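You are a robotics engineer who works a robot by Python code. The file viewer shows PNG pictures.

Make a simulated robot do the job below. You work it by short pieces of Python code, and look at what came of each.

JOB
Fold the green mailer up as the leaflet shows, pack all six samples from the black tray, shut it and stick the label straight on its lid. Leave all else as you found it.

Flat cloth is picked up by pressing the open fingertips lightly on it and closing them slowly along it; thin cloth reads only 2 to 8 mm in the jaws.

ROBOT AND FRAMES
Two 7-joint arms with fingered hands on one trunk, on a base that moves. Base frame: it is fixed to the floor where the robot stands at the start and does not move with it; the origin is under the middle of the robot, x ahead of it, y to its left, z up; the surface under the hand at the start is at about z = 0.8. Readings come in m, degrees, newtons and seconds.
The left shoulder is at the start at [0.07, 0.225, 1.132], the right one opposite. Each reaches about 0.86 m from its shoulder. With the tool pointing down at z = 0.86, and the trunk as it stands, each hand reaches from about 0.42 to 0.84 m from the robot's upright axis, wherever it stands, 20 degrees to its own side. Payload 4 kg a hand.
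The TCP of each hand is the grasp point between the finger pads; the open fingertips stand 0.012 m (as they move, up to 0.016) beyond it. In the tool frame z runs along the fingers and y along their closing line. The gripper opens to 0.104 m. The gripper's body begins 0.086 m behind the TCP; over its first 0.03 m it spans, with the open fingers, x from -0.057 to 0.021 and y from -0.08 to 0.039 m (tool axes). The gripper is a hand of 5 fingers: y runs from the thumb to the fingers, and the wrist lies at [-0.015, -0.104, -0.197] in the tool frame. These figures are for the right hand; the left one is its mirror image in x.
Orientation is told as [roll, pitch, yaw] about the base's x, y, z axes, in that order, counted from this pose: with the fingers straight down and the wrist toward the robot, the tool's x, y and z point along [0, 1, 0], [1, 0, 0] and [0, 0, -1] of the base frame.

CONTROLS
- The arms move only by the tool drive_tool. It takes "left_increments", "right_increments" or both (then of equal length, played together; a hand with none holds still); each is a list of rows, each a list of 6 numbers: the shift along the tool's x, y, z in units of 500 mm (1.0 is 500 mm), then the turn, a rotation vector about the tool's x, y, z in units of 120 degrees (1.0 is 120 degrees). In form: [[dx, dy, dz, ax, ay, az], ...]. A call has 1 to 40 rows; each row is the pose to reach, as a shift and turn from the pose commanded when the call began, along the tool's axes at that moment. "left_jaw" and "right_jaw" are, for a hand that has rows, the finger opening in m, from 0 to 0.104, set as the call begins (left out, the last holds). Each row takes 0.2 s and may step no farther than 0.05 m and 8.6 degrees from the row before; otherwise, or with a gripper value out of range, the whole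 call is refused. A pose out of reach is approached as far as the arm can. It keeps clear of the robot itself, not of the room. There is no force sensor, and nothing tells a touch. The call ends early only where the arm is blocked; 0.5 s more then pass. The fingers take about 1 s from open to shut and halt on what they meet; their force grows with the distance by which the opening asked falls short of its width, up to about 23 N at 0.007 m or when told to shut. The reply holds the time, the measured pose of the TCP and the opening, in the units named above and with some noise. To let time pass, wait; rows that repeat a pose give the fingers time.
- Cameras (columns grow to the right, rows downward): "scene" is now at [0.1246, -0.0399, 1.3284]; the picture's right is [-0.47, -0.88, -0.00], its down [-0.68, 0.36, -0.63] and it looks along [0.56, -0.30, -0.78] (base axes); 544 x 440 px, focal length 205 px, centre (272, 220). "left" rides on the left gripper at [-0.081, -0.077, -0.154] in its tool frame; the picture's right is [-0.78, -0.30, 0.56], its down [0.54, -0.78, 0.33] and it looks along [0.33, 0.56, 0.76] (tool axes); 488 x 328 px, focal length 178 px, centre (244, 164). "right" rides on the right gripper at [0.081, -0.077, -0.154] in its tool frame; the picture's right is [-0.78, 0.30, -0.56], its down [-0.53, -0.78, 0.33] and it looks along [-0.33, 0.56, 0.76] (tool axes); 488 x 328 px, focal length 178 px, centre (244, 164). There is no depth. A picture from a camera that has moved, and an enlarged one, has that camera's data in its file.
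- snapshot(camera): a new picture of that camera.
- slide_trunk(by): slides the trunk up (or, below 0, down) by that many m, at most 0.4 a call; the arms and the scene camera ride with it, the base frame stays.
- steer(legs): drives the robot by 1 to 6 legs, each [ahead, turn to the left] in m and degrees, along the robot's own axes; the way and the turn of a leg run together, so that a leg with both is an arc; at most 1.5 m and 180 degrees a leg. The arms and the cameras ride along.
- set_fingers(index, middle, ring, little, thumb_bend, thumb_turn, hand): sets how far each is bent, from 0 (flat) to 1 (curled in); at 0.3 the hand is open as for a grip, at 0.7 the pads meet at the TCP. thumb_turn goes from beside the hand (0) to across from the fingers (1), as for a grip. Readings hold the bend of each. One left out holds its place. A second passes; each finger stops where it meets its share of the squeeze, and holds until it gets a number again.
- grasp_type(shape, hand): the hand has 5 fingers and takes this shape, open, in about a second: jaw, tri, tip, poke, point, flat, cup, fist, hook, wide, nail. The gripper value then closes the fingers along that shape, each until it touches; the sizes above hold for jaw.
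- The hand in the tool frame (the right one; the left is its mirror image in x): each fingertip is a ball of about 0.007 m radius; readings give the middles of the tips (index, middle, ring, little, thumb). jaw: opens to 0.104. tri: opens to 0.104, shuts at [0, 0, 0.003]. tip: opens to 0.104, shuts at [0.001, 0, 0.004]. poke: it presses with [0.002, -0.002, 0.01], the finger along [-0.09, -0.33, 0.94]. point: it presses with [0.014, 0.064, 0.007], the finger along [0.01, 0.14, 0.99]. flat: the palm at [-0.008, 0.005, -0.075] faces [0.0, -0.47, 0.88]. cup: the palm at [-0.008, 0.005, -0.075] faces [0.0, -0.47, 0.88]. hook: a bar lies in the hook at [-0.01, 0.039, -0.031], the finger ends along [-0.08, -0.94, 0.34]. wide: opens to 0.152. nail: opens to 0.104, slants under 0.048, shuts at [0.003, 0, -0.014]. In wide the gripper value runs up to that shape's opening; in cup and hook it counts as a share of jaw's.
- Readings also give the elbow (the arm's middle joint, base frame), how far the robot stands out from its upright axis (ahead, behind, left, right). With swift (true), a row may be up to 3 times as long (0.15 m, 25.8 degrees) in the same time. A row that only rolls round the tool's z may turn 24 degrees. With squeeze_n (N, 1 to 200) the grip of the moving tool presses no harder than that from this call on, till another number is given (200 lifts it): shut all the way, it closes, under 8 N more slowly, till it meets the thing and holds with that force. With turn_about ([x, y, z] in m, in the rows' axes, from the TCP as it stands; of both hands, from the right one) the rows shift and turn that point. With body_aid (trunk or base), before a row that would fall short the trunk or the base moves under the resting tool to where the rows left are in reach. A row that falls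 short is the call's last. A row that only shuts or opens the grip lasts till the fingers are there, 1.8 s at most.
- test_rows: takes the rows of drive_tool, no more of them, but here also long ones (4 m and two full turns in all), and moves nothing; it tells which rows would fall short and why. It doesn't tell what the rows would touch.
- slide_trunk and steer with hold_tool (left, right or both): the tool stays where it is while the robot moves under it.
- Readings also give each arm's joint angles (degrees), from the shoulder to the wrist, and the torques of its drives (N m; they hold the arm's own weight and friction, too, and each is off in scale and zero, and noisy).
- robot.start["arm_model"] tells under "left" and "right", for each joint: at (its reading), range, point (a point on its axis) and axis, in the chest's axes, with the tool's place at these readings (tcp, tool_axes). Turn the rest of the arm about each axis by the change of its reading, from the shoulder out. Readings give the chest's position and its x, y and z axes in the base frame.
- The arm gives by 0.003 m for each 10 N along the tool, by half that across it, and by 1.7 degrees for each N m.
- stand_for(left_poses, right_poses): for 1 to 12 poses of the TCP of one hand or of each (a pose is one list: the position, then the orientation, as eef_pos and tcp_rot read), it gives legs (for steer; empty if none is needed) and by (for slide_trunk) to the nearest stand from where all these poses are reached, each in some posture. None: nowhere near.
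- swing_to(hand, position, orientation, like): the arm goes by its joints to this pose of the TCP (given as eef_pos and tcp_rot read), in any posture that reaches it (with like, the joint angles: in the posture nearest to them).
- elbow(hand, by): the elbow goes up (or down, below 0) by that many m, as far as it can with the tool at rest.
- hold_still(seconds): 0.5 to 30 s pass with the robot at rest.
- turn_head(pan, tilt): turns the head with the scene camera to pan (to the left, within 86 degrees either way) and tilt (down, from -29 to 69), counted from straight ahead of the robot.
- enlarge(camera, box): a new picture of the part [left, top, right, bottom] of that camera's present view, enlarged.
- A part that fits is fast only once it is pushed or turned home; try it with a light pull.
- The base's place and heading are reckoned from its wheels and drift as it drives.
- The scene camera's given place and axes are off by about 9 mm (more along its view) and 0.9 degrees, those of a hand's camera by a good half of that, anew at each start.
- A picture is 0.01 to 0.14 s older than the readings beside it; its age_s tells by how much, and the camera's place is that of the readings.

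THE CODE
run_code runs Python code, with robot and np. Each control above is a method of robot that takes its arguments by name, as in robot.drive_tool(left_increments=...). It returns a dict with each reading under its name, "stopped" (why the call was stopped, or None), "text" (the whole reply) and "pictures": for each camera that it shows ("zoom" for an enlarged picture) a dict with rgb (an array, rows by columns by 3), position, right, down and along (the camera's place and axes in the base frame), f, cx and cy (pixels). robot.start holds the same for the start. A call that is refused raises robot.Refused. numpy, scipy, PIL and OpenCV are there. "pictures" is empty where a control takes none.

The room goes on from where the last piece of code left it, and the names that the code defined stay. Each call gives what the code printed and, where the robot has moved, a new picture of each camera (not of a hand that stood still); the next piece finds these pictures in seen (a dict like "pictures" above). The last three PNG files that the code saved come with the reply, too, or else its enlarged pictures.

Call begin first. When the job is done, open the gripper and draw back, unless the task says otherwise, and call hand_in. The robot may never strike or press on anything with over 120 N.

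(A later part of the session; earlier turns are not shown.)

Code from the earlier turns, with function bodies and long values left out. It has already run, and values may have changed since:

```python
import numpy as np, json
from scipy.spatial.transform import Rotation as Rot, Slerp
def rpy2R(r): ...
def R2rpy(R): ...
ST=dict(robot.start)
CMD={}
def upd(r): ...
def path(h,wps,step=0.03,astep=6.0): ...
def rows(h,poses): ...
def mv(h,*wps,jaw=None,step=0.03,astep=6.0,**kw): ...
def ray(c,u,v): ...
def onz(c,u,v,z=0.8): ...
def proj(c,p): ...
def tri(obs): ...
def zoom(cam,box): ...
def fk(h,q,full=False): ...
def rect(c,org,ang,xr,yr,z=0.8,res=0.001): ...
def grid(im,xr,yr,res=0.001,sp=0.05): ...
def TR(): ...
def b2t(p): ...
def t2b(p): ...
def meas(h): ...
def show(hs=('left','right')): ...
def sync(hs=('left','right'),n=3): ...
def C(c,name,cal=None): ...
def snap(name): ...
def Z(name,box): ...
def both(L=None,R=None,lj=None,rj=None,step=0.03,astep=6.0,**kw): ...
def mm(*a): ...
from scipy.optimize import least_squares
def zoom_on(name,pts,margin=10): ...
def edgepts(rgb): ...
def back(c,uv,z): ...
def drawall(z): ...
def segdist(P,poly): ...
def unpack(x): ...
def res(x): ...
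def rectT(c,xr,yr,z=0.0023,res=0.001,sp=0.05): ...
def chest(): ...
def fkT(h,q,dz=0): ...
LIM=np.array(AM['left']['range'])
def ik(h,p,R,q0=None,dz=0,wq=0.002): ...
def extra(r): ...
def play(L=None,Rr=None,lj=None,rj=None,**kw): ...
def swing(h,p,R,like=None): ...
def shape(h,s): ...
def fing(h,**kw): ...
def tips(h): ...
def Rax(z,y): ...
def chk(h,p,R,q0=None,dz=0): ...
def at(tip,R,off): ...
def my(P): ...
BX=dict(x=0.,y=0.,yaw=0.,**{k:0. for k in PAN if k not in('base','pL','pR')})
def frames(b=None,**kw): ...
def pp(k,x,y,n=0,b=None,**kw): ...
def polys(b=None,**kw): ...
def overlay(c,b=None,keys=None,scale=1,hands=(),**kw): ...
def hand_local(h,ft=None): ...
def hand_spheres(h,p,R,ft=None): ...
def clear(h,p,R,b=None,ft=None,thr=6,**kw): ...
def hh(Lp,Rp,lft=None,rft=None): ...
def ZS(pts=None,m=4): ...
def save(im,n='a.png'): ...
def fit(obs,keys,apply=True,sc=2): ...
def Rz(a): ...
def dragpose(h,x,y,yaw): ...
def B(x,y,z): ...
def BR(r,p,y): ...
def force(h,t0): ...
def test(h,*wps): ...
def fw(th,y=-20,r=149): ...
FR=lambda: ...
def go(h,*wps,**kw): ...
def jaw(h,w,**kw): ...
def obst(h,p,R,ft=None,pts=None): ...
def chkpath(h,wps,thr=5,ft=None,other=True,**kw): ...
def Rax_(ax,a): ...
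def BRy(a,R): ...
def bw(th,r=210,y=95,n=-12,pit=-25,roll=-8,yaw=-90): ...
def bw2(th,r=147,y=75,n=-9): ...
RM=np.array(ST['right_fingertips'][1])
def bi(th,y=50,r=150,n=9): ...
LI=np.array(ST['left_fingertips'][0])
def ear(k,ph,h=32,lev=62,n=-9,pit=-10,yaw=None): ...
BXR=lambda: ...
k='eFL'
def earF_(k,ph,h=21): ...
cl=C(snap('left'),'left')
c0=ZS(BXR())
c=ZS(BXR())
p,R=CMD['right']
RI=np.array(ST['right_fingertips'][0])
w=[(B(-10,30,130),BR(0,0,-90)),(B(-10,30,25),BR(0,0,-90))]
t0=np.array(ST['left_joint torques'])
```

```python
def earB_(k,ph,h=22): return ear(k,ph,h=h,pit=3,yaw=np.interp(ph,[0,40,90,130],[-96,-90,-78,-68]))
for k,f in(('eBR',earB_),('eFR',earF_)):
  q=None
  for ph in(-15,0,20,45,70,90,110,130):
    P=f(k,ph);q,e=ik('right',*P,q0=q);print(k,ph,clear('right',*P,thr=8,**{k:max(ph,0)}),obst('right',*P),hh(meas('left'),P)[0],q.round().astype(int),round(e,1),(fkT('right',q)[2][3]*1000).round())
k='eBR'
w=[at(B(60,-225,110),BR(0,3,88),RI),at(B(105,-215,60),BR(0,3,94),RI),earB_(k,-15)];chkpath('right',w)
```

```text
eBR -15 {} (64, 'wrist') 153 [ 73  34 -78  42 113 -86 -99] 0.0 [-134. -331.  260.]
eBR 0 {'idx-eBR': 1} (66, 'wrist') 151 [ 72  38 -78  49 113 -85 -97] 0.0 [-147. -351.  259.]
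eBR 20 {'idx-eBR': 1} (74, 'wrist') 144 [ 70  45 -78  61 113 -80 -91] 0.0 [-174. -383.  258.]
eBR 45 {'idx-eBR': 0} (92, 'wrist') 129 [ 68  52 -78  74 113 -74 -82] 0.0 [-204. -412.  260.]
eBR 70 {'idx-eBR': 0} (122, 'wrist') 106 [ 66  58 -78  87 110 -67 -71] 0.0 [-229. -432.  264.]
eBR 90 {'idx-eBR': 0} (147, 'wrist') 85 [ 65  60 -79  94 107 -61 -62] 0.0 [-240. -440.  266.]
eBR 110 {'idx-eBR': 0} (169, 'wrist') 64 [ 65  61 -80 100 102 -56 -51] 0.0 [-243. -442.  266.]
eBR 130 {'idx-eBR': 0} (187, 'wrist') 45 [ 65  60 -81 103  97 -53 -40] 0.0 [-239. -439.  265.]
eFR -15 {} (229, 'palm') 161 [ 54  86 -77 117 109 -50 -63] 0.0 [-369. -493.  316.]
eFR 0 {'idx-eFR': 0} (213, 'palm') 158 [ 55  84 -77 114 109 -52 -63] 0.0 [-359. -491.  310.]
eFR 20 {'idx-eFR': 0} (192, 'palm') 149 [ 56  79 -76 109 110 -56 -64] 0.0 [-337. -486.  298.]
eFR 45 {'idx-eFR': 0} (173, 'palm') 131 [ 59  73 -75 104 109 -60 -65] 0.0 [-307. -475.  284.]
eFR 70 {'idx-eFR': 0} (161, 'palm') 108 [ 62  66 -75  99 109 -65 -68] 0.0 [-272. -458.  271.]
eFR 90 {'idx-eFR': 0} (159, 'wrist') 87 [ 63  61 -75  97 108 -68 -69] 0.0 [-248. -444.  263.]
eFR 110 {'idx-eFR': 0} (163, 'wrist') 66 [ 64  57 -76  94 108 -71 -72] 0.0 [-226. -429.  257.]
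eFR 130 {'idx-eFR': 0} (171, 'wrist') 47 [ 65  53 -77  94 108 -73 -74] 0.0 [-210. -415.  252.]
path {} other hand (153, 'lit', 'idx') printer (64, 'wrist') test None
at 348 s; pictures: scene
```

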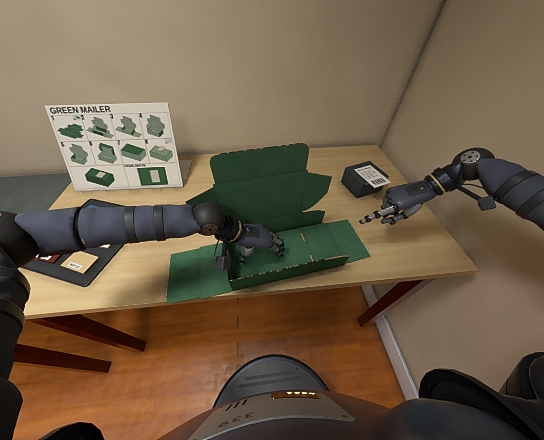

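```python
go('right',*w);sync(('right',),2)
seq=list(range(-5,121,9))+[125,129,132]
go('right',earB_(k,-15),*[earB_(k,ph) for ph in seq],step=0.012,astep=4)
upd(robot.hold_still(seconds=0.5))
go('right',*[earB_(k,ph) for ph in(120,110,100,90,80)],at(B(0,-185,60),BR(0,3,80),RI),step=0.012,astep=4)
BX[k]=91;k='eFR'
c0=ZS(BXR());save(overlay(c0,scale=2),'a.png')
w=[at(B(-30,-235,70),BR(0,3,78),RI),at(B(-110,-230,50),BR(0,3,74),RI),earF_(k,-15)];chkpath('right',w)
go('right',*w);sync(('right',),2)
go('right',earF_(k,-15),*[earF_(k,ph) for ph in seq],step=0.012,astep=4)
upd(robot.hold_still(seconds=0.5))
go('right',*[earF_(k,ph) for ph in(120,110,100,90,80)],at(B(0,-195,80),BR(0,3,80),RI),step=0.012,astep=4)
upd(robot.hold_still(seconds=0.5));BX[k]=91
c=ZS(BXR());save(overlay(c,scale=2),'b.png');cr=C(snap('right'),'right');save(overlay(cr,scale=2),'c.png')
```

```text
right [ 135.5 -219.2    5.7] [1.000e-01 3.000e+00 1.036e+02] w 0.0441 err [ 0.6 -0.2 -2.4] [-0.   0.1 -0.3] J [ 70  33 -70  42 106 -88 -99] elb [-133 -326  248]
right [   2.4 -144.9    6.9] [-0.3  2.9 76. ] w 0.048 err [ 0.7 -1.5  0.1] [ 0.  -0.3  0.1] J [ 59  59 -73 103  94 -56 -40] elb [-242 -435  250]
right [   7.2 -244.2   45.3] [-0.4  3.  88.3] w 0.0448 err [ 1.  -0.2  0.8] [-0.  -0.4  0.4] J [ 62  66 -69  93 110 -71 -69] elb [-271 -458  274]
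path {} other hand (149, 'mid', 'idx') printer (139, 'lit') test None
right [-113.6 -255.     3.9] [-0.3  2.9 80.3] w 0.0448 err [ 1.  -0.8  0.5] [ 0.  -0.3  0.4] J [ 47  86 -71 116 108 -50 -64] elb [-367 -491  316]
right [  -7.3 -144.8   10.2] [1.000e-01 3.200e+00 1.076e+02] w 0.0446 err [ 0.5 -1.  -2.9] [-0.2  0.  -0.3] J [ 62  52 -73  94 106 -74 -73] elb [-210 -412  242]
right [   9.9 -254.4   62.6] [ 0.1  3.1 87.7] w 0.0446 err [ 2.3 -0.5 -1.9] [-0.1  0.1 -0.2] J [ 63  66 -66  92 110 -74 -68] elb [-268 -461  277]
at 379 s; pictures: scene, right, a.png, b.png, c.png
```

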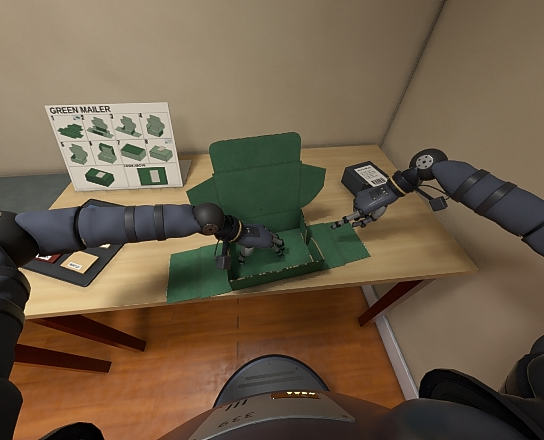

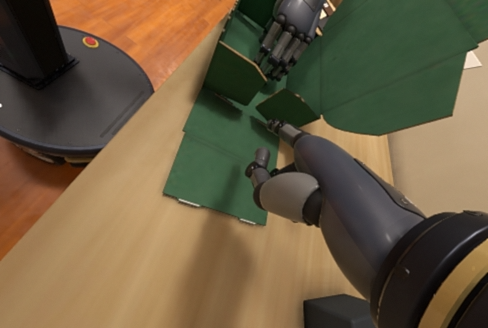

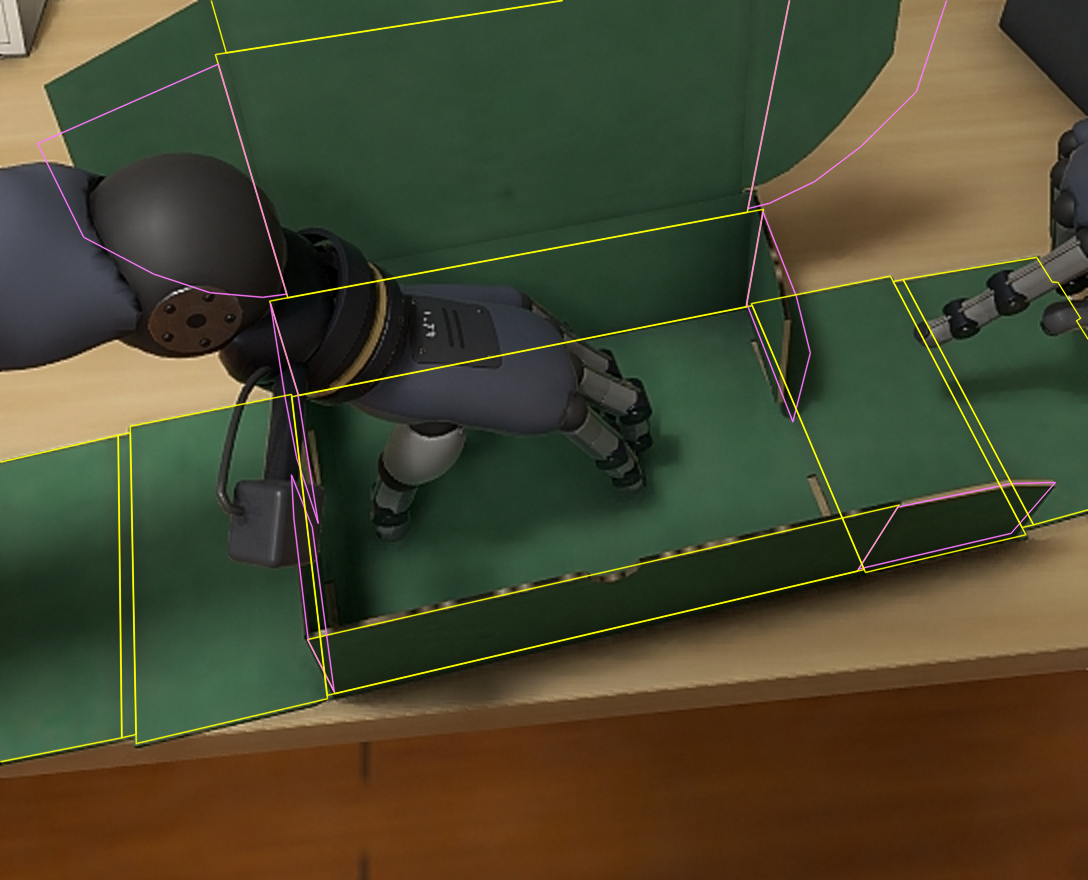

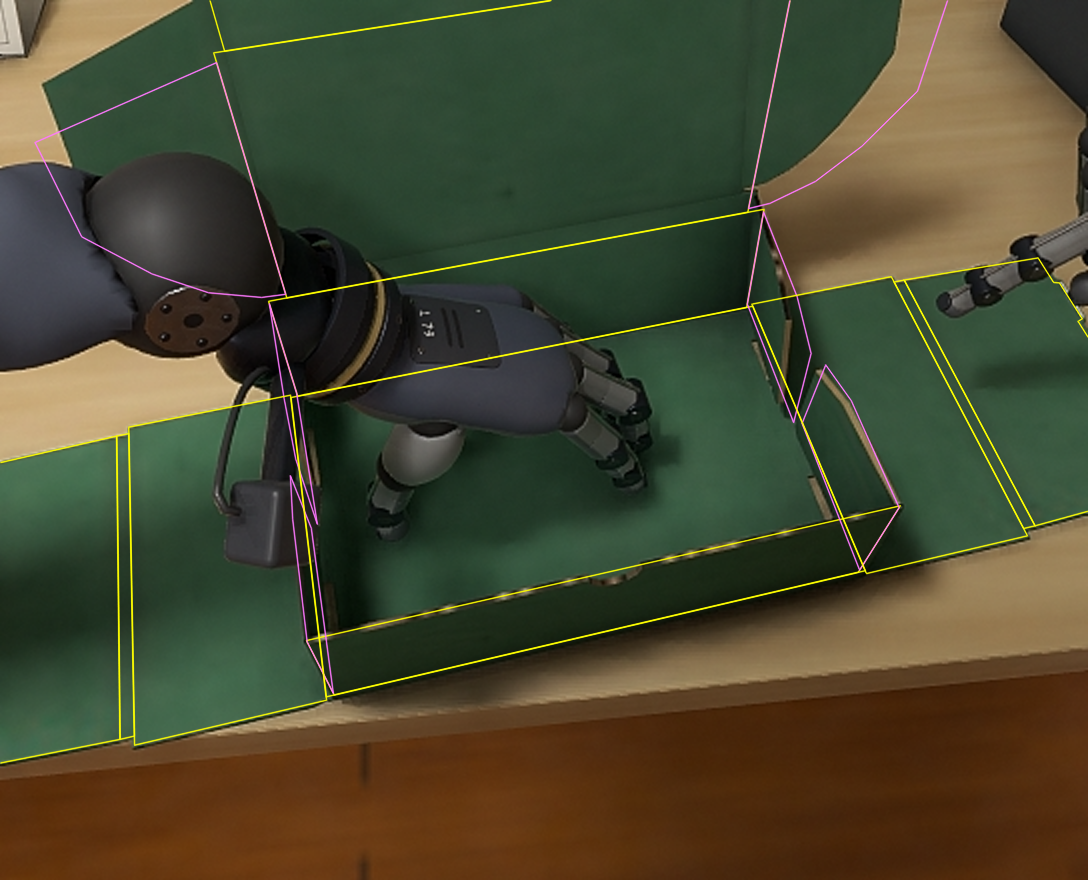

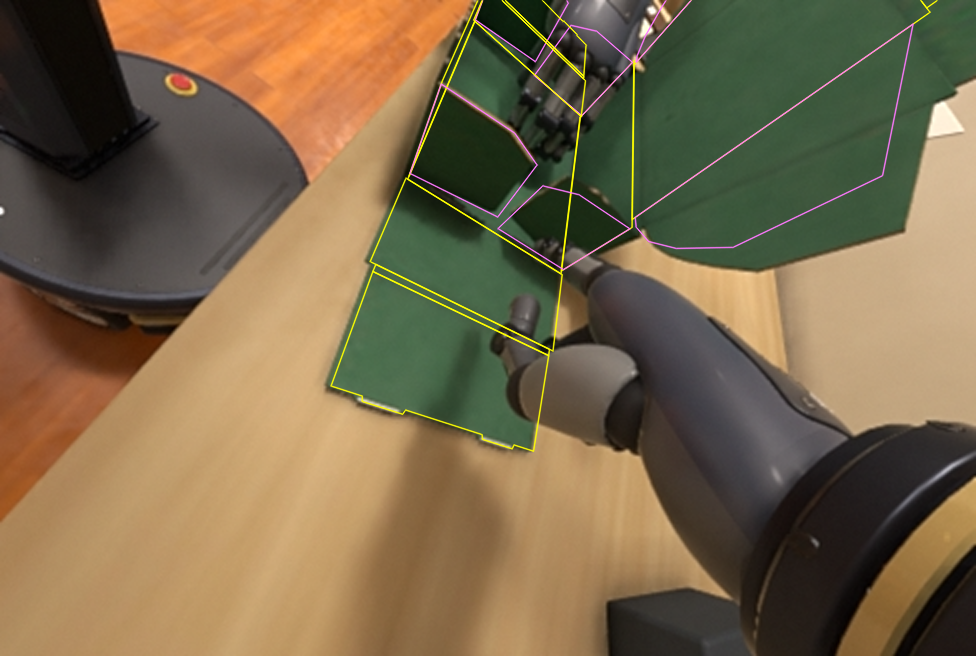

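```python
BX.update(B=81,lid=3,F=82.5)
go('left',(B(-10,10,22),None))
go('right',at(B(-20,-230,130),BR(0,0,65),RI))
r=upd(robot.steer(legs=[[-0.11,0]],hold_tool='both'));extra(r);print(ST['robot x, y, heading']);sync();show()
upd(robot.turn_head(pan=-2,tilt=50))
for roll in(0,8,15):
    R=BRy(roll,BR(0,0,-90))
    ft=np.array(ST['left_fingertips']);P=at(B(-68,-58,14),R,ft[0]);print(roll,((ft@R.T+P[0]-B(0,0,0))@Rz(BX['yaw'])*1000).round().tolist(),clear('left',*P,thr=12))
c=ZS();save(overlay(c,scale=2),'b.png')
```

```text
left [-37.   40.7  22.2] [  0.2   0.1 -81.7] w 0.096 err [1.4 0.7 0.2] [ 0.1 -0.2  0.4] J [  84   30 -103  106   83  -39   -6] elb [-125  437  300]
right [ -31.1 -289.3  108. ] [ 0.1  0.2 72.7] w 0.0446 err [ 0.2  0.1 -1.7] [-0.2  0.2 -0.2] J [ 61  81 -63 104 116 -67 -57] elb [-342 -490  311]
[-0.0221, 0.0061, -18.4]
left [-35.6  41.3  22.9] [  0.1   0.1 -81.7] w 0.096 err [-0.3 -0.2  0.4] [-0.  0. -0.] J [ 80  22 -96  80 102 -46 -33] elb [-213  394  282]
right [ -28.3 -287.9  108.2] [ 0.1  0.2 72.7] w 0.0446 err [ 0.  0. -0.] [0. 0. 0.] J [ 68  62 -64  78 110 -76 -61] elb [-350 -446  286]
0 [[-68.0, -58.0, 14.0], [-51.0, -58.0, 12.0], [-35.0, -59.0, 16.0], [-19.0, -56.0, 34.0], [-62.0, 60.0, 15.0]] {'idx-base': 5, 'mid-base': 3, 'ring-base': 7, 'thumb-base': 5, 'idx-F': 6, 'palm-F': 9, 'thumb-F': 12, 'idx-table': 7, 'mid-table': 5, 'ring-table': 9, 'thumb-table': 8}
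8 [[-68.0, -58.0, 14.0], [-51.0, -58.0, 10.0], [-35.0, -59.0, 11.0], [-17.0, -56.0, 27.0], [-62.0, 60.0, 14.0]] {'idx-base': 5, 'mid-base': 0, 'ring-base': 2, 'thumb-base': 4, 'idx-F': 6, 'idx-table': 7, 'mid-table': 3, 'ring-table': 4, 'thumb-table': 7}
15 [[-68.0, -58.0, 14.0], [-52.0, -58.0, 8.0], [-36.0, -59.0, 7.0], [-15.0, -56.0, 21.0], [-62.0, 60.0, 13.0]] {'idx-base': 5, 'mid-base': -2, 'ring-base': -2, 'lit-base': 11, 'thumb-base': 4, 'idx-F': 6, 'idx-table': 7, 'mid-table': 1, 'ring-table': 0, 'thumb-table': 6}
at 390 s; pictures: scene, right, left, b.png
```

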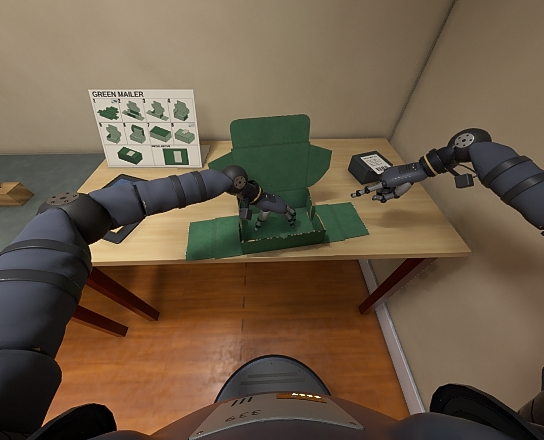

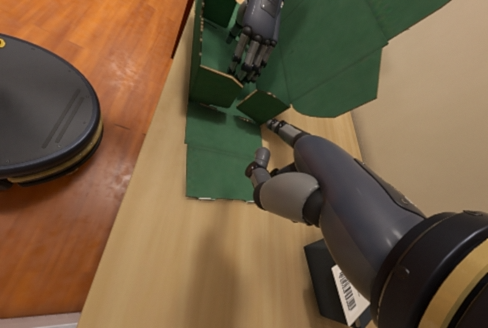

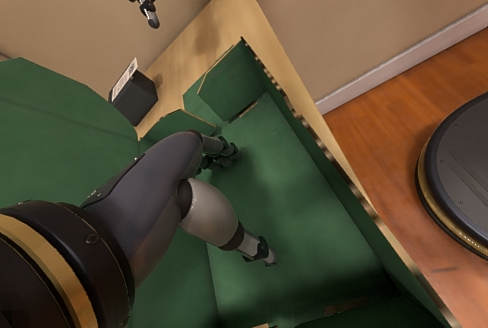

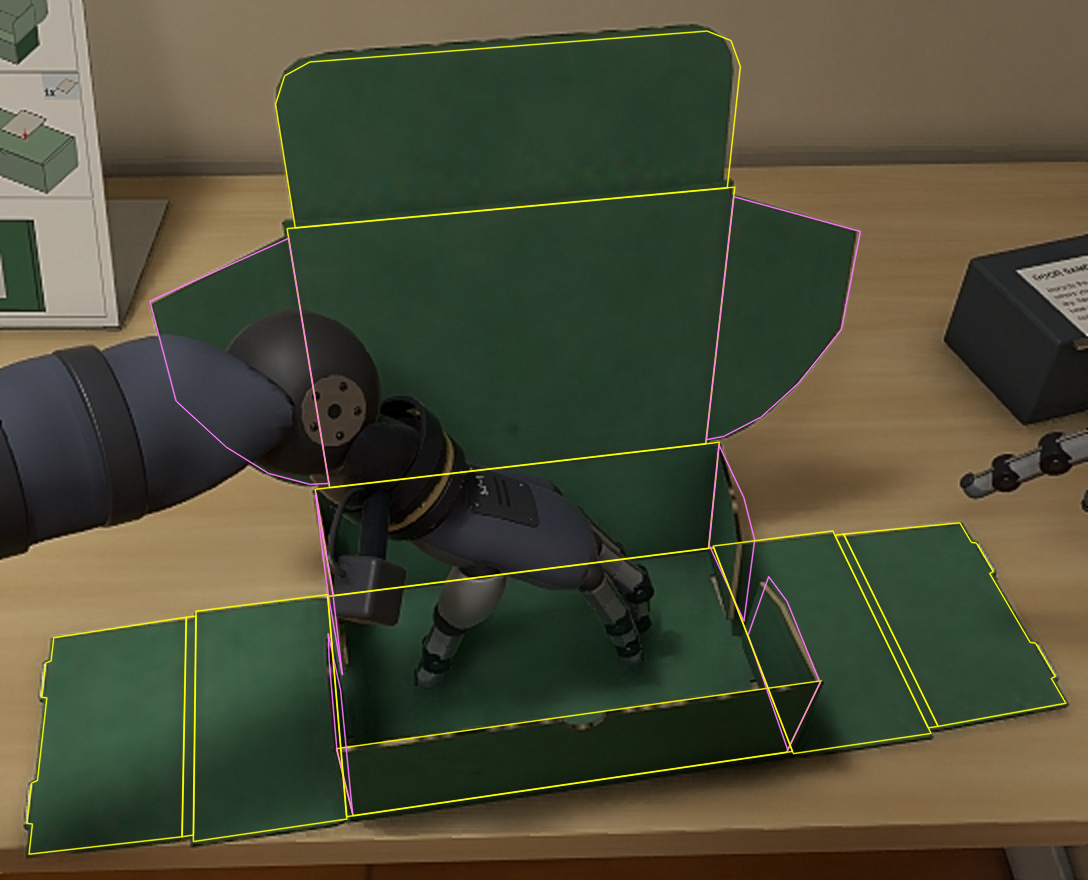

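```python
ft=np.array(ST['left_fingertips']);Rp=BRy(7,BR(0,0,-87))
go('left',at(B(-50,-58,18),Rp,ft[0]),at(B(-72,-58,18),Rp,ft[0]),step=0.01)
go('left',dragpose('left',-88,36,0),step=0.007,astep=1.5)
BX.update(x=-88,y=36,yaw=0)
p,R=CMD['left'];go('left',(p+mm(20,0,3),R))
upd(robot.hold_still(seconds=0.5))
c=ZS();save(overlay(c,scale=2),'b.png')
```

```text
left [-96.5  22.6  18.5] [ -7.1   0.4 -79.2] w 0.096 err [-1.4 -0.9 -1.1] [ 0.   0.1 -0.1] J [ 80  24 -98  89 100 -44 -20] elb [-217  402  284]
left [-157.9   37.2   20.9] [ -7.    0.3 -87.1] w 0.0959 err [-1.4 -0.1  1.3] [-0.1  0.  -0.1] J [ 80  29 -99 101  98 -45 -21] elb [-232  428  283]
left [-137.3   36.6   22.4] [ -7.1   0.3 -87.1] w 0.0958 err [-0.8 -0.7 -0.2] [-0.1  0.1 -0.1] J [ 80  27 -98  96 101 -46 -26] elb [-227  420  285]
at 399 s; pictures: scene, left, b.png
```

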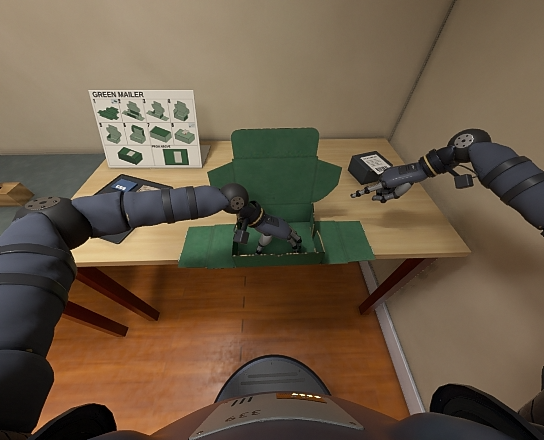

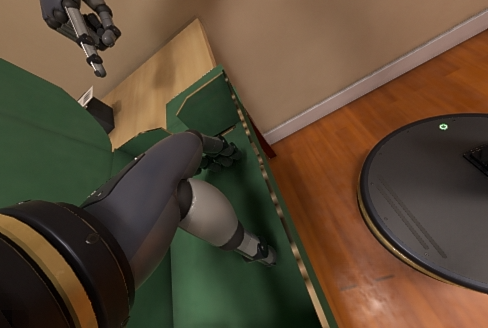

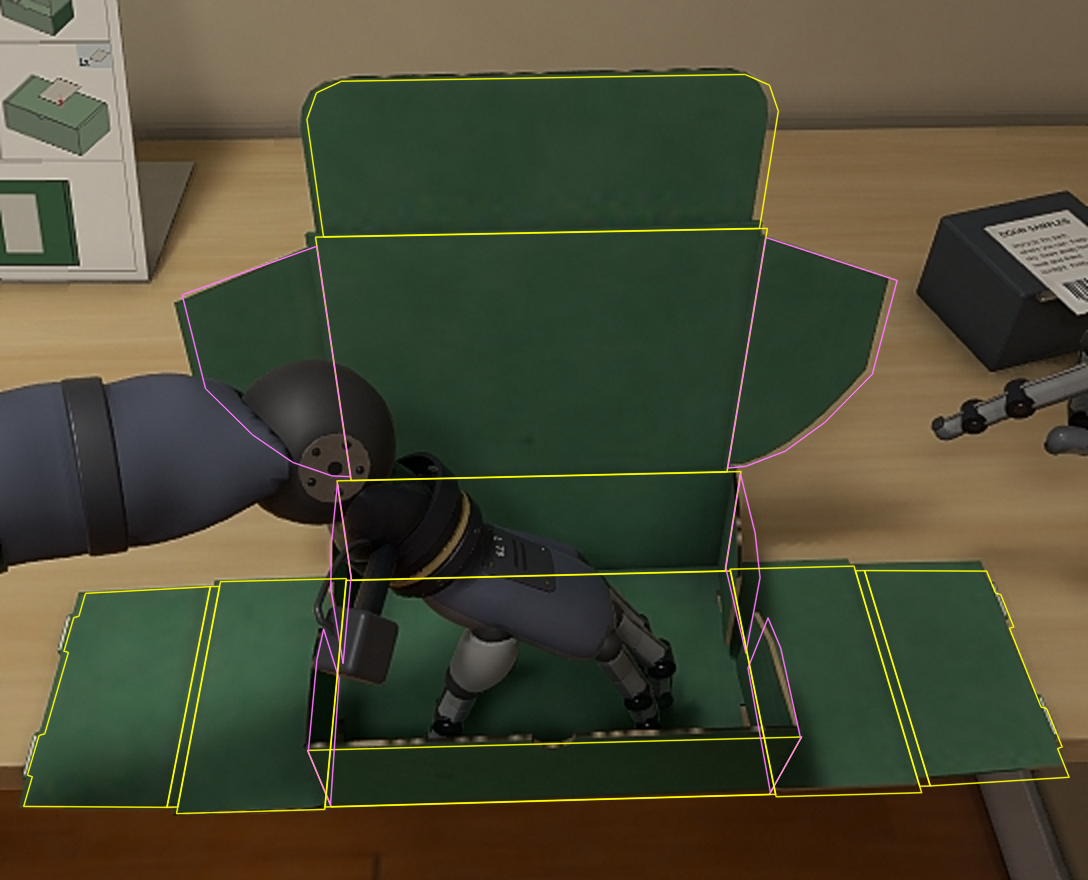

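```python
fit([(c,'IL',75.5,294,78,592),(c,'IL',-75.5,294,22,808),(c,'IR',75.5,-294,981,561),(c,'IR',-75.5,-294,1062,768),(c,'wL',290,187.5,175,302),(c,'wR',290,-187.5,887,278),(c,'B',162,-122,735,467),(c,'F',-162,-122,797,731),(c,'F',-162,122,306,746)],['x','y','yaw','B','lid','F'])
go('left',(B(0,42,24),BR(0,0,-90)),jaw=0.082);sync(('left',),2);t0=np.array(ST['left_joint torques']);print(clear('left',*meas('left'),thr=12))
go('left',(B(0,42,2),BR(0,0,-90)),step=0.006);print((tips('left')[:,2]*1000).round(1),force('left',t0).round(1),ST['left_bend'])
w=[at(B(60,-230,110),BR(0,0,85),RI),at(B(125,-190,70),BR(0,-5,100),RI)];chkpath('right',w);go('right',*w);sync(('right',),2)
cr=C(snap('right'),'right');save(overlay(cr,scale=2),'c.png');c=ZS(BXR());save(overlay(c,scale=2),'b.png')
```

```text
{'x': -85.3, 'y': 38.3, 'yaw': 0.7, 'B': 80.5, 'lid': 5.3, 'F': 82.0} res [2.0, 2.0, -2.0, -1.0, -2.0, 2.0, 1.0, -2.0, -1.0, -3.0, 3.0, 1.0, -2.0, 0.0, -1.0, -2.0, 1.0, 2.0]
left [-87.4  78.5  24.6] [ -0.1  -0.2 -89.2] w 0.0804 err [-1.6 -1.8  0.6] [-0.2  0.1  0.1] J [ 78  31 -95  92 102 -48 -38] elb [-238  442  280]
{'idx-base': 11}
left [-87.2  77.9  13.7] [  0.4  -0.5 -89.3] w 0.0812 err [-1.4 -2.4 11.7] [-0.5 -0.4  0. ] J [ 78  31 -96  90 102 -47 -40] elb [-236  441  275]
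[ 9.9 12.2 14.3 29.5 10.8] [-2.4 -1.4 18.7] [0.38, 0.39, 0.39, 0.39, 0.38, 0.98]
path {} other hand (182, 'lit', 'idx') printer (89, 'wrist') test row 7 (row 7: the arm is stretched; short by 0.019 m and 3.0 degrees; no clear posture reaches the last pose from here; it does with the base 0.1 m ahead and 0.0 to the left; it does with the tool turned by [-4.0, -30.0, -3.0] degrees about the base axes; with body_aid the robot looks for a place from which the rows are in reach)
TEST row 7 (row 7: the arm is stretched; short by 0.019 m and 3.0 degrees; no clear posture reaches the last pose from here; it does with the base 0.1 m ahead and 0.0 to the left; it does with the tool turned by [-4.0, -30.0, -3.0] degrees about the base axes; with body_aid the robot looks for a place from which the rows are in reach)
Traceback (most recent call last):
  File "code76", line 5, in <module>
    w=[at(B(60,-230,110),BR(0,0,85),RI),at(B(125,-190,70),BR(0,-5,100),RI)];chkpath('right',w);go('right',*w);sync(('right',),2)
                                                                                               ~~^^^^^^^^^^^^
  File "code28", line 4, in go
    if s: print('TEST',s); raise RuntimeError('would fall short')
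                           ^^^^^^^^^^^^^^^^^^^^^^^^^^^^^^^^^^^^^^
RuntimeError: would fall short
at 404 s; pictures: scene, left
```

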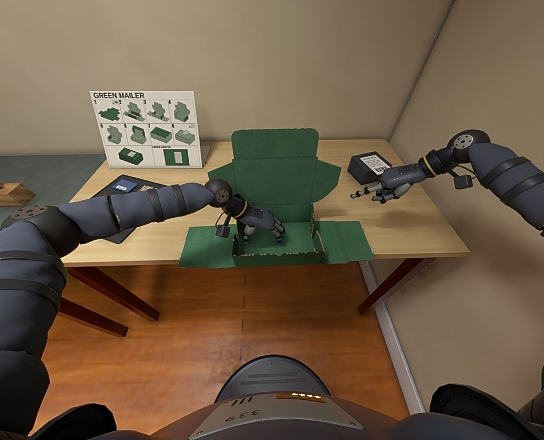

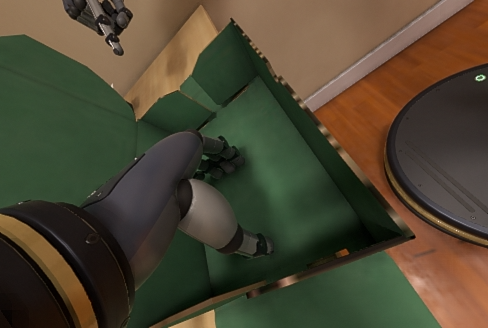

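```python
def bwr(th,n=-8.5,y=-108): return at(pp('B',133,y,n,B=th),BR(0,-12,84),RI)
w=[at(B(60,-230,100),BR(0,-5,75),RI),at(B(112,-190,55),BR(0,-12,84),RI),bwr(72,-14)];chkpath('right',w);print(clear('right',*bwr(89),B=89,thr=10))
go('right',*w);sync(('right',),2)
go('right',bwr(72,-14),bwr(78),bwr(82),bwr(85),bwr(87),bwr(88),step=0.012);upd(robot.hold_still(seconds=0.5))
go('right',bwr(74,-12),at(B(112,-190,55),BR(0,-12,84),RI),at(B(30,-230,100),BR(0,-5,75),RI))
BX['B']=88
cr=C(snap('right'),'right');save(overlay(cr,scale=2),'c.png');c=ZS(BXR());save(overlay(c,scale=2),'b.png')
```

```text
path {} other hand (105, 'lit', 'idx') printer (95, 'palm') test None
{'idx-B': -1, 'idx-eBR': -1, 'idx-wR': 6}
right [  27.8 -154.4   10. ] [ -0.  -12.   84.7] w 0.0446 err [-2.  -0.6  2.4] [ 0. -0.  0.] J [ 61  38 -63  55 116 -72 -82] elb [-273 -351  221]
right [  11.3 -154.3   11.2] [ -0.  -12.   84.6] w 0.0463 err [ 0.7 -0.2 -2.9] [ 0.  -0.  -0.1] J [ 60  41 -62  61 115 -70 -79] elb [-285 -370  218]
right [ -63.3 -279.8   71.7] [ 0.  -5.2 75.5] w 0.0441 err [ 0.3  0.4 -0.1] [ 0.2 -0.  -0.2] J [ 58  66 -60  83 116 -70 -69] elb [-382 -462  272]
at 413 s; pictures: scene, right, c.png, b.png
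```

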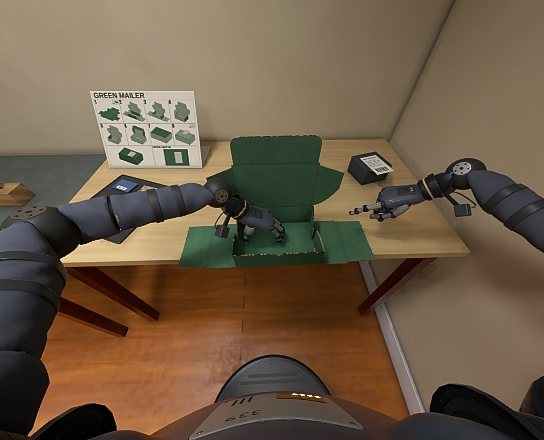

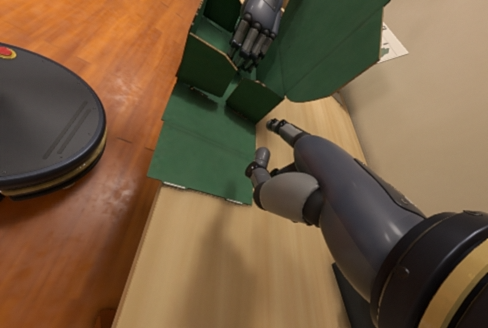

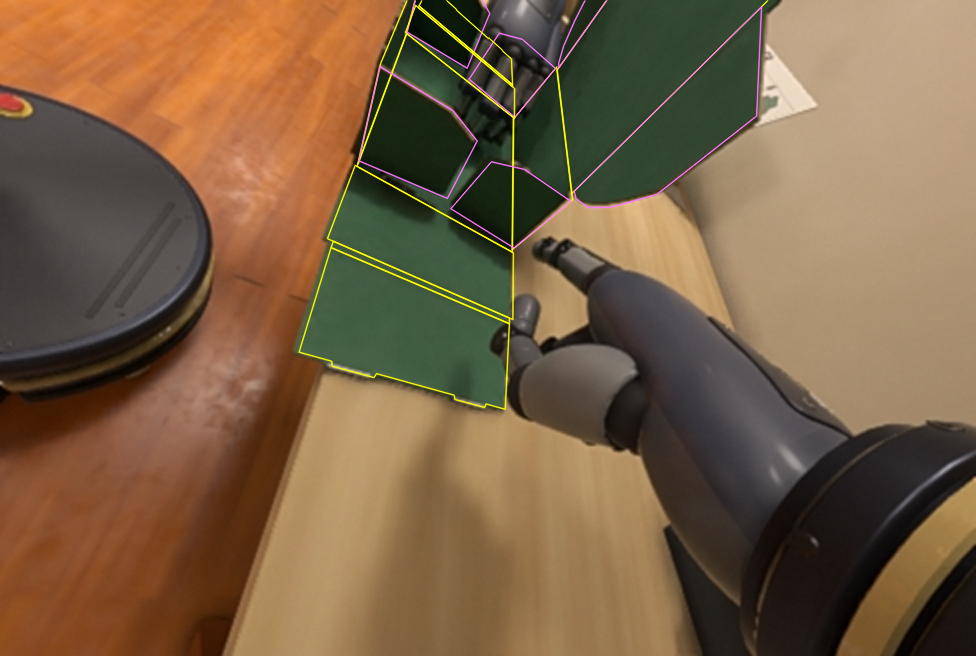

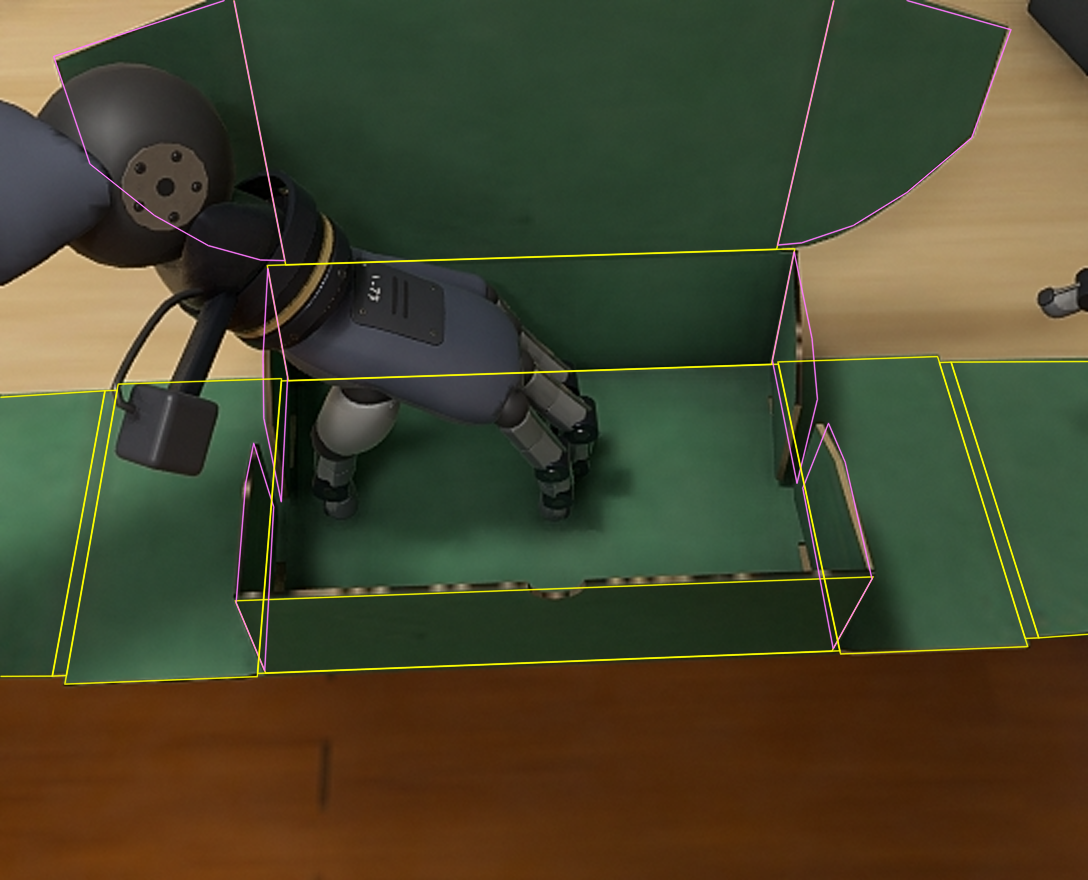

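```python
BX.update(eBR=97,eFR=94,eBL=91,eFL=90,F=83)
def fwr(th,n=-8.5,y=-95): return at(pp('F',-138,y,n,F=th),BR(0,-8,45),RI)
q=chk('right',*fwr(88));print(clear('right',*fwr(88),F=88))
for yaw in(20,35,50):
  for pit in(-20,-10):
    P=at(np.array([-0.148,B(0,-255,0)[1],-0.03]),[0,pit,yaw],RI);print(yaw,pit,clear('right',*P,thr=8),end=' ');chk('right',*P,q0=q)
print(pp('IR',-76,-255),pp('IL',-76,255))
c=ZS([mm(-137,400,0),mm(-137,-400,0),mm(-200,0,0),mm(-100,0,0)]);save(rectT(c,(-0.2,-0.1),(-0.38,0.42),z=0,res=0.0007,sp=0.02),'a.png')
```

```text
right [ 18  78 -48 139  43 -37  23] err 0.0 elb [-478. -485.  269.] wr [-309. -232.  206.]
{'idx-F': -1}
20 -20 {'idx-table': 2} right [-13  83 -46 121 -55 -27 119] err 0.0 elb [-515. -491.  287.] wr [-369. -325.   70.]
20 -10 {'idx-IR': 7, 'idx-table': 2} right [ -2  87 -51 126 -19 -25  90] err 0.0 elb [-505. -494.  313.] wr [-349. -318.  110.]
35 -20 {'idx-table': 2} right [ -3  85 -51 111  69  13 -10] err 0.0 elb [-506. -493.  300.] wr [-333. -378.   70.]
35 -10 {'idx-IR': 4, 'idx-table': 2} right [-18  88 -30 117  17  -4  47] err 0.0 elb [-507. -495.  319.] wr [-316. -366.  110.]
50 -20 {'idx-IR': 7, 'idx-table': 3} right [ 21  83 -69 100   2  23  52] err 0.0 elb [-489. -491.  293.] wr [-285. -421.   69.]
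50 -10 {'idx-IR': 1, 'idx-table': 2} right [ -6  84 -34 106 131 -21 -77] err 0.0 elb [-505. -492.  296.] wr [-271. -404.  110.]
[-0.15817899 -0.21760946  0.0012    ] [-0.16440966  0.29235248  0.0012    ]
at 413 s; pictures: a.png
```

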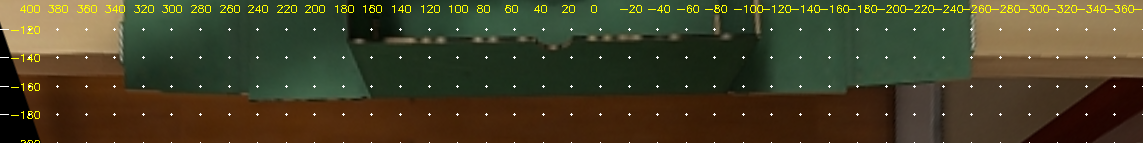

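```python
go('right',at(B(-60,-200,130),BR(0,-8,50),RI))
r=upd(robot.elbow(hand='right',by=-0.17));extra(r);show(['right'])
w=[at(B(-125,-130,90),BR(0,-8,45),RI),fwr(70,-14)];chkpath('right',w);go('right',*w);sync(('right',),2)
go('right',fwr(70,-14),fwr(78),fwr(83),fwr(86),fwr(88),fwr(89),step=0.012);upd(robot.hold_still(seconds=0.5))
go('right',fwr(72,-14),at(B(-125,-180,60),BR(0,-12,30),RI))
BX['F']=89
cr=C(snap('right'),'right');save(overlay(cr,scale=2),'c.png');c=ZS(BXR());save(overlay(c,scale=2),'b.png')
```

```text
right [-186.2 -238.6   96.5] [ 0.2 -8.1 50.7] w 0.0441 err [ 3.3 -1.6 -0.7] [0.2 0.1 0. ] J [ 46  96 -61 126 107 -34 -32] elb [-517 -496  356]
>> right hand out of reach, approached as far as the arm can: row 1
right [-185.8 -237.7   94.5] [ 0.1 -8.1 50.8] w 0.0441 err [ 3.7 -0.7 -2.7] [0.1 0.  0.1] J [ 138   99 -147  126   99  -45  -28] elb [-527 -493  299]
path {} other hand (117, 'idx', 'idx') printer (328, 'palm') test row 4 (row 4: joint 4 at its end (1 is at the shoulder); short by 0.007 m and 0.0 degrees; another posture of the arm reaches the last pose; with body_aid the robot looks for a place from which the rows are in reach)
TEST row 4 (row 4: joint 4 at its end (1 is at the shoulder); short by 0.007 m and 0.0 degrees; another posture of the arm reaches the last pose; with body_aid the robot looks for a place from which the rows are in reach)
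Traceback (most recent call last):
  File "code79", line 4, in <module>
    w=[at(B(-125,-130,90),BR(0,-8,45),RI),fwr(70,-14)];chkpath('right',w);go('right',*w);sync(('right',),2)
                                                                          ~~^^^^^^^^^^^^
  File "code28", line 4, in go
    if s: print('TEST',s); raise RuntimeError('would fall short')
                           ^^^^^^^^^^^^^^^^^^^^^^^^^^^^^^^^^^^^^^
RuntimeError: would fall short
at 417 s; pictures: scene, right, left
```

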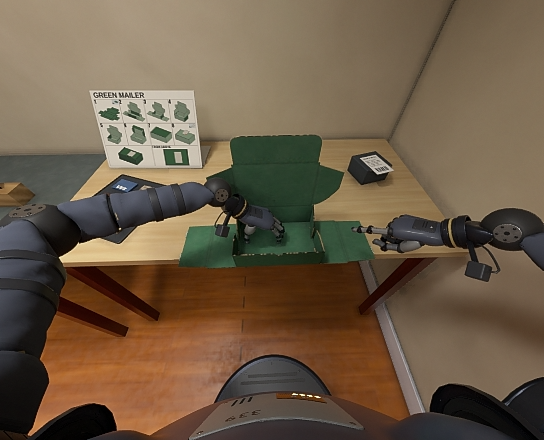

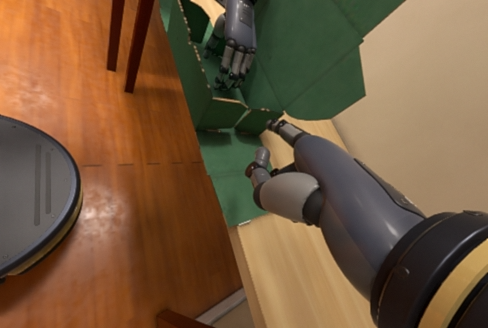

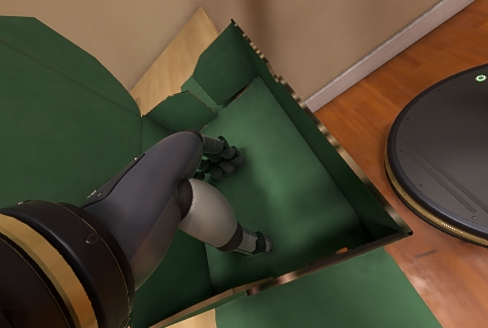

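```python
sync(('right',),2)
def ik_low(h,P,ze,q0=(0,50,-10,120,70,-60,-20),dz=0):
    R=np.array(P[1],float);R=rpy2R(R) if R.shape==(3,) else R
    def f(q):
        p,Q,pts,_=fkT(h,q,dz);return np.r_[(p-P[0])*1000,np.degrees(Rot.from_matrix(Q@R.T).as_rotvec())*3,(pts[3][2]-ze)*20]
    s=least_squares(f,np.array(q0,float),bounds=(LIM[:,0]+3,LIM[:,1]-3));pts=fkT(h,s.x,dz)[2];print(s.x.round().astype(int),np.linalg.norm(s.fun[:6]).round(1),(pts[3]*1000).round());return s.x
tg=at(mm(-90,-220,210),[0,-10,45],RI);print(test('right',tg))
q=ik_low('right',tg,0.14)
for P in(fwr(88),at(np.array([-0.148,B(0,-255,0)[1],-0.03]),[0,-12,30],RI),(B(0,-130,35),BR(0,0,90))): ik_low('right',P,0.12,q)
```

```text
None
[ 11  49  22 117  84 -93 -24] 0.0 [-457. -420.  140.]
[-14  48  -3 140  53 -64  -7] 0.0 [-549. -409.  120.]
[-34  39  17 120  66 -46 -33] 0.0 [-641. -379.  120.]
[ 37  30 -27  94  76 -94 -54] 0.0 [-329. -321.  120.]
at 418 s; pictures: scene
```

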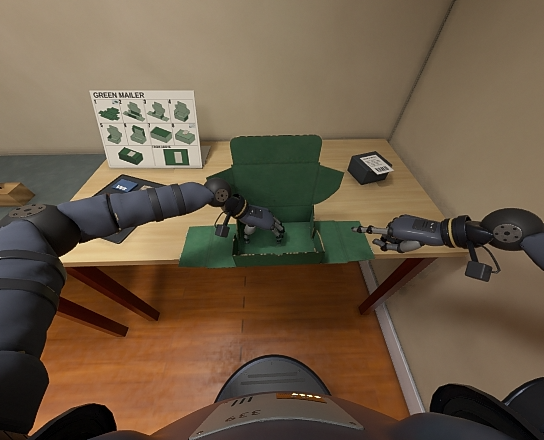

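```python
go('right',tg);q=ik_low('right',tg,0.16);swing('right',*tg,like=q)
w=[at(B(-118,-135,110),BR(0,-8,48),RI),fwr(72,-13)];chkpath('right',w);go('right',*w);sync(('right',),2)
go('right',fwr(72,-13),fwr(78),fwr(83),fwr(86),fwr(88),fwr(89),step=0.012);upd(robot.hold_still(seconds=0.5))
go('right',fwr(74,-13),at(B(-112,-190,60),BR(0,-12,32),RI))
BX['F']=89
cr=C(snap('right'),'right');save(overlay(cr,scale=2),'c.png');c=ZS(BXR());save(overlay(c,scale=2),'b.png')
```

```text
right [-146.6 -287.9  174.2] [-0.1 -9.8 44.9] w 0.0441 err [-3.6  0.9 -0. ] [-0.2  0.1 -0.1] J [ 132   97 -128  118  108  -53  -28] elb [-523 -494  318]
[  7  54  22 117  87 -87 -24] 0.0 [-472. -436.  160.]
right [-142.6 -288.2  174.5] [ -0.1 -10.   45. ] w 0.0441 err [0.4 0.6 0.3] [-0.1 -0.1 -0. ] J [  4  61  20 117  91 -80 -23] elb [-483 -457  187]
path {} other hand (115, 'idx', 'idx') printer (296, 'lit') test None
right [-245.7 -126.7   17. ] [-0.3 -8.  45.8] w 0.0441 err [ 2.4  1.7 -1.6] [-0.2 -0.2  0.1] J [-19  38   2 142  51 -70 -14] elb [-576 -372   87]
right [-229.7 -128.9   26.3] [ 0.2 -8.2 45.9] w 0.0456 err [-2.1 -0.8  1. ] [0.3 0.  0.2] J [-14  38   2 140  54 -72 -13] elb [-562 -371   81]
right [-261.9 -210.1   22.4] [ -0.1 -12.   32.5] w 0.044 err [-1.6 -1.8  1.2] [-0.1 -0.1 -0.2] J [-38  34  26 142  60 -60 -20] elb [-668 -359  118]
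at 432 s; pictures: scene, right, c.png, b.png
```

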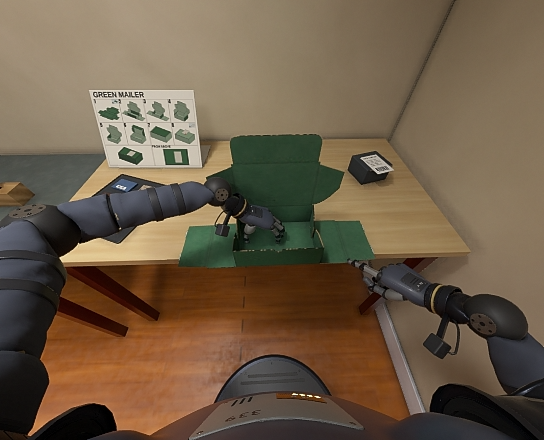

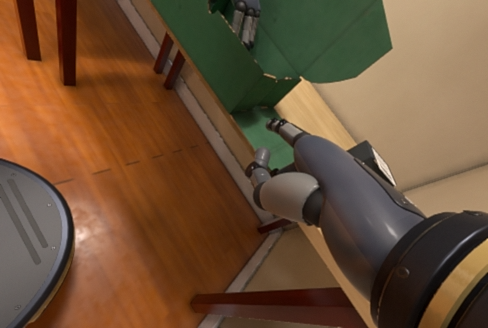

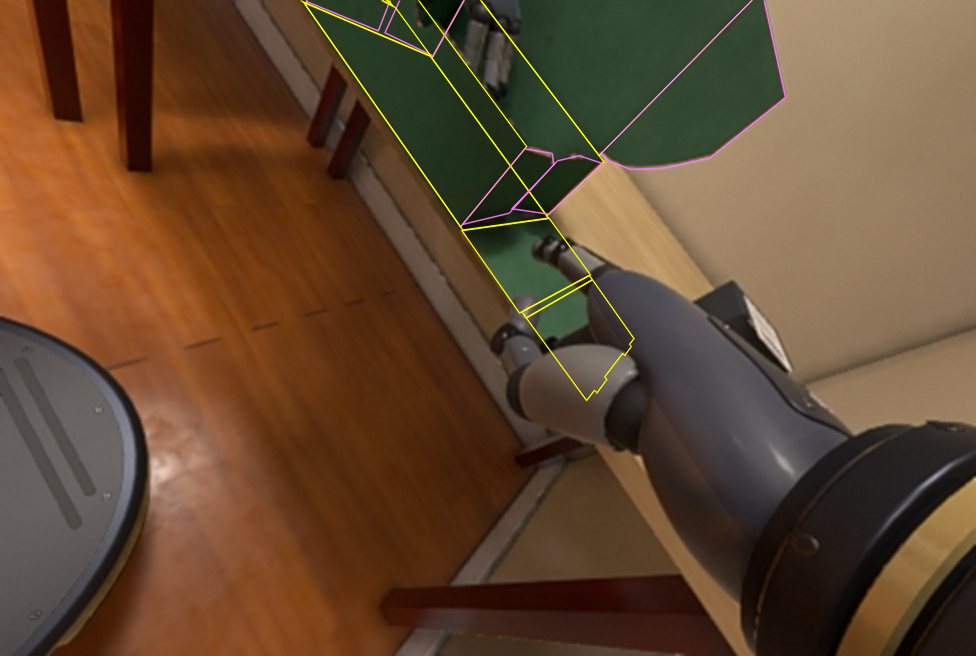

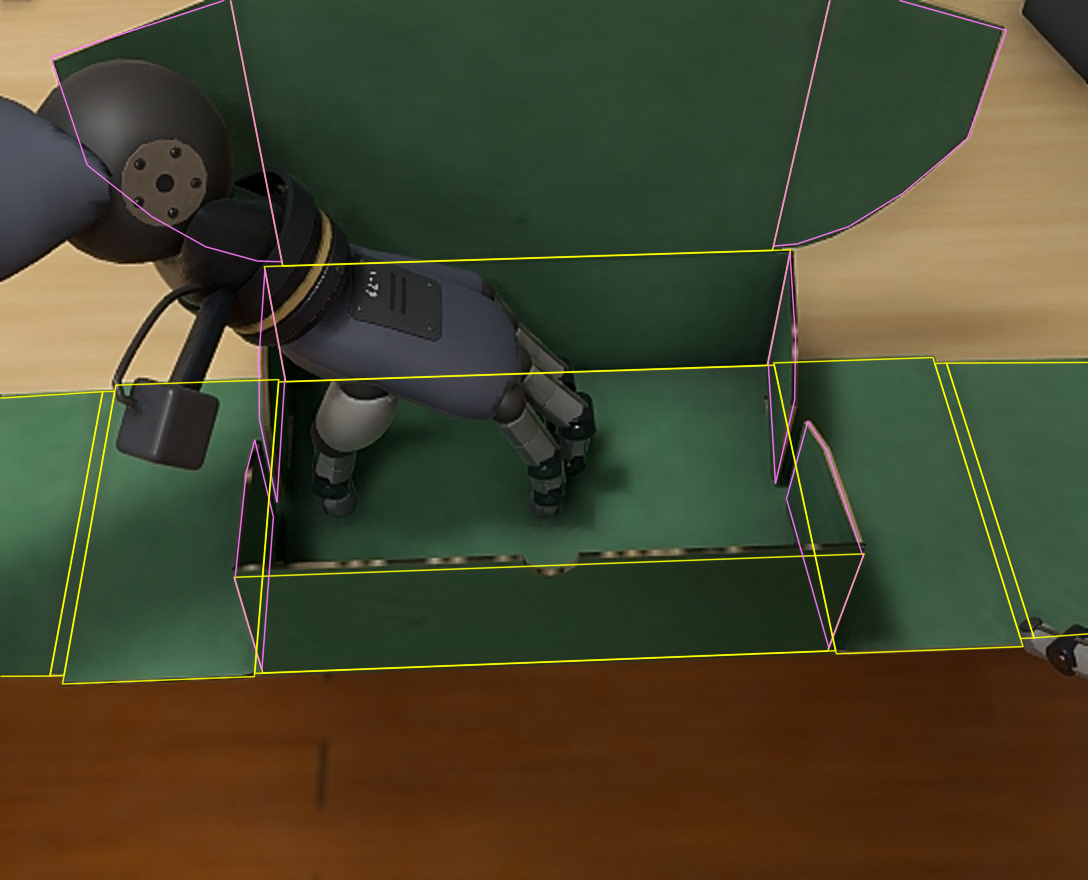

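```python
BX['F']=91
Rt=BR(0,25,70)
w=[at(B(-80,-190,130),BR(0,0,50),RI),at(B(-50,-90,125),Rt,RI),at(B(-55,-85,66),Rt,RI)];chkpath('right',w,thr=8)
print(clear('right',*at(B(-74,-85,66),Rt,RI),F=88.5),clear('right',*at(B(-16,-110,64),Rt,RI),eFR=90),clear('right',*at(B(18,-110,64),Rt,RI),eBR=90,thr=10),hh(meas('left'),at(B(18,-90,64),Rt,RI)))
```

```text
path {} other hand (73, 'idx', 'idx') printer (337, 'lit') test None
{'idx-F': -1} {'idx-eFR': 2} {'idx-eBR': 1, 'palm-wR': 10} (59, 'mid', 'idx')
at 432 s; pictures: scene
```

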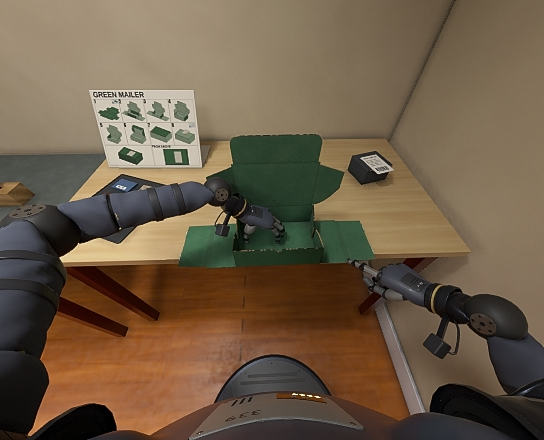

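```python
go('right',*w);sync(('right',),2)
T_=lambda x,y,z=64:at(B(x,y,z),Rt,RI)
go('right',T_(-60,-85),T_(-68,-85),T_(-71,-85),T_(-73,-85),T_(-73,-85),T_(-60,-85),T_(-18,-95),T_(-18,-104),T_(-18,-108),T_(-18,-110),T_(-18,-110),T_(-18,-96),T_(18,-92),T_(18,-102),T_(18,-107),T_(18,-110),T_(18,-110),T_(18,-95),T_(0,-90,125),step=0.012)
BX.update(F=89,eFR=91,eBR=91)
cr=C(snap('right'),'right');save(overlay(cr,scale=2),'c.png');c=ZS(BXR());save(overlay(c,scale=2),'b.png')
```

```text
right [-160.5 -136.1   85.4] [ 0.1 24.8 70.6] w 0.044 err [-1.7  0.9 -0.7] [ 0.2  0.  -0.1] J [ 56  48 -53 117  76 -96 -10] elb [-319 -399  217]
right [-101.6 -143.9  147.2] [ 0.2 25.2 71. ] w 0.044 err [ 2.1 -2.6  2.1] [-0.1  0.2  0.2] J [  66   42  -52  103   81 -103  -17] elb [-278 -374  247]
at 443 s; pictures: scene, right, c.png, b.png
```

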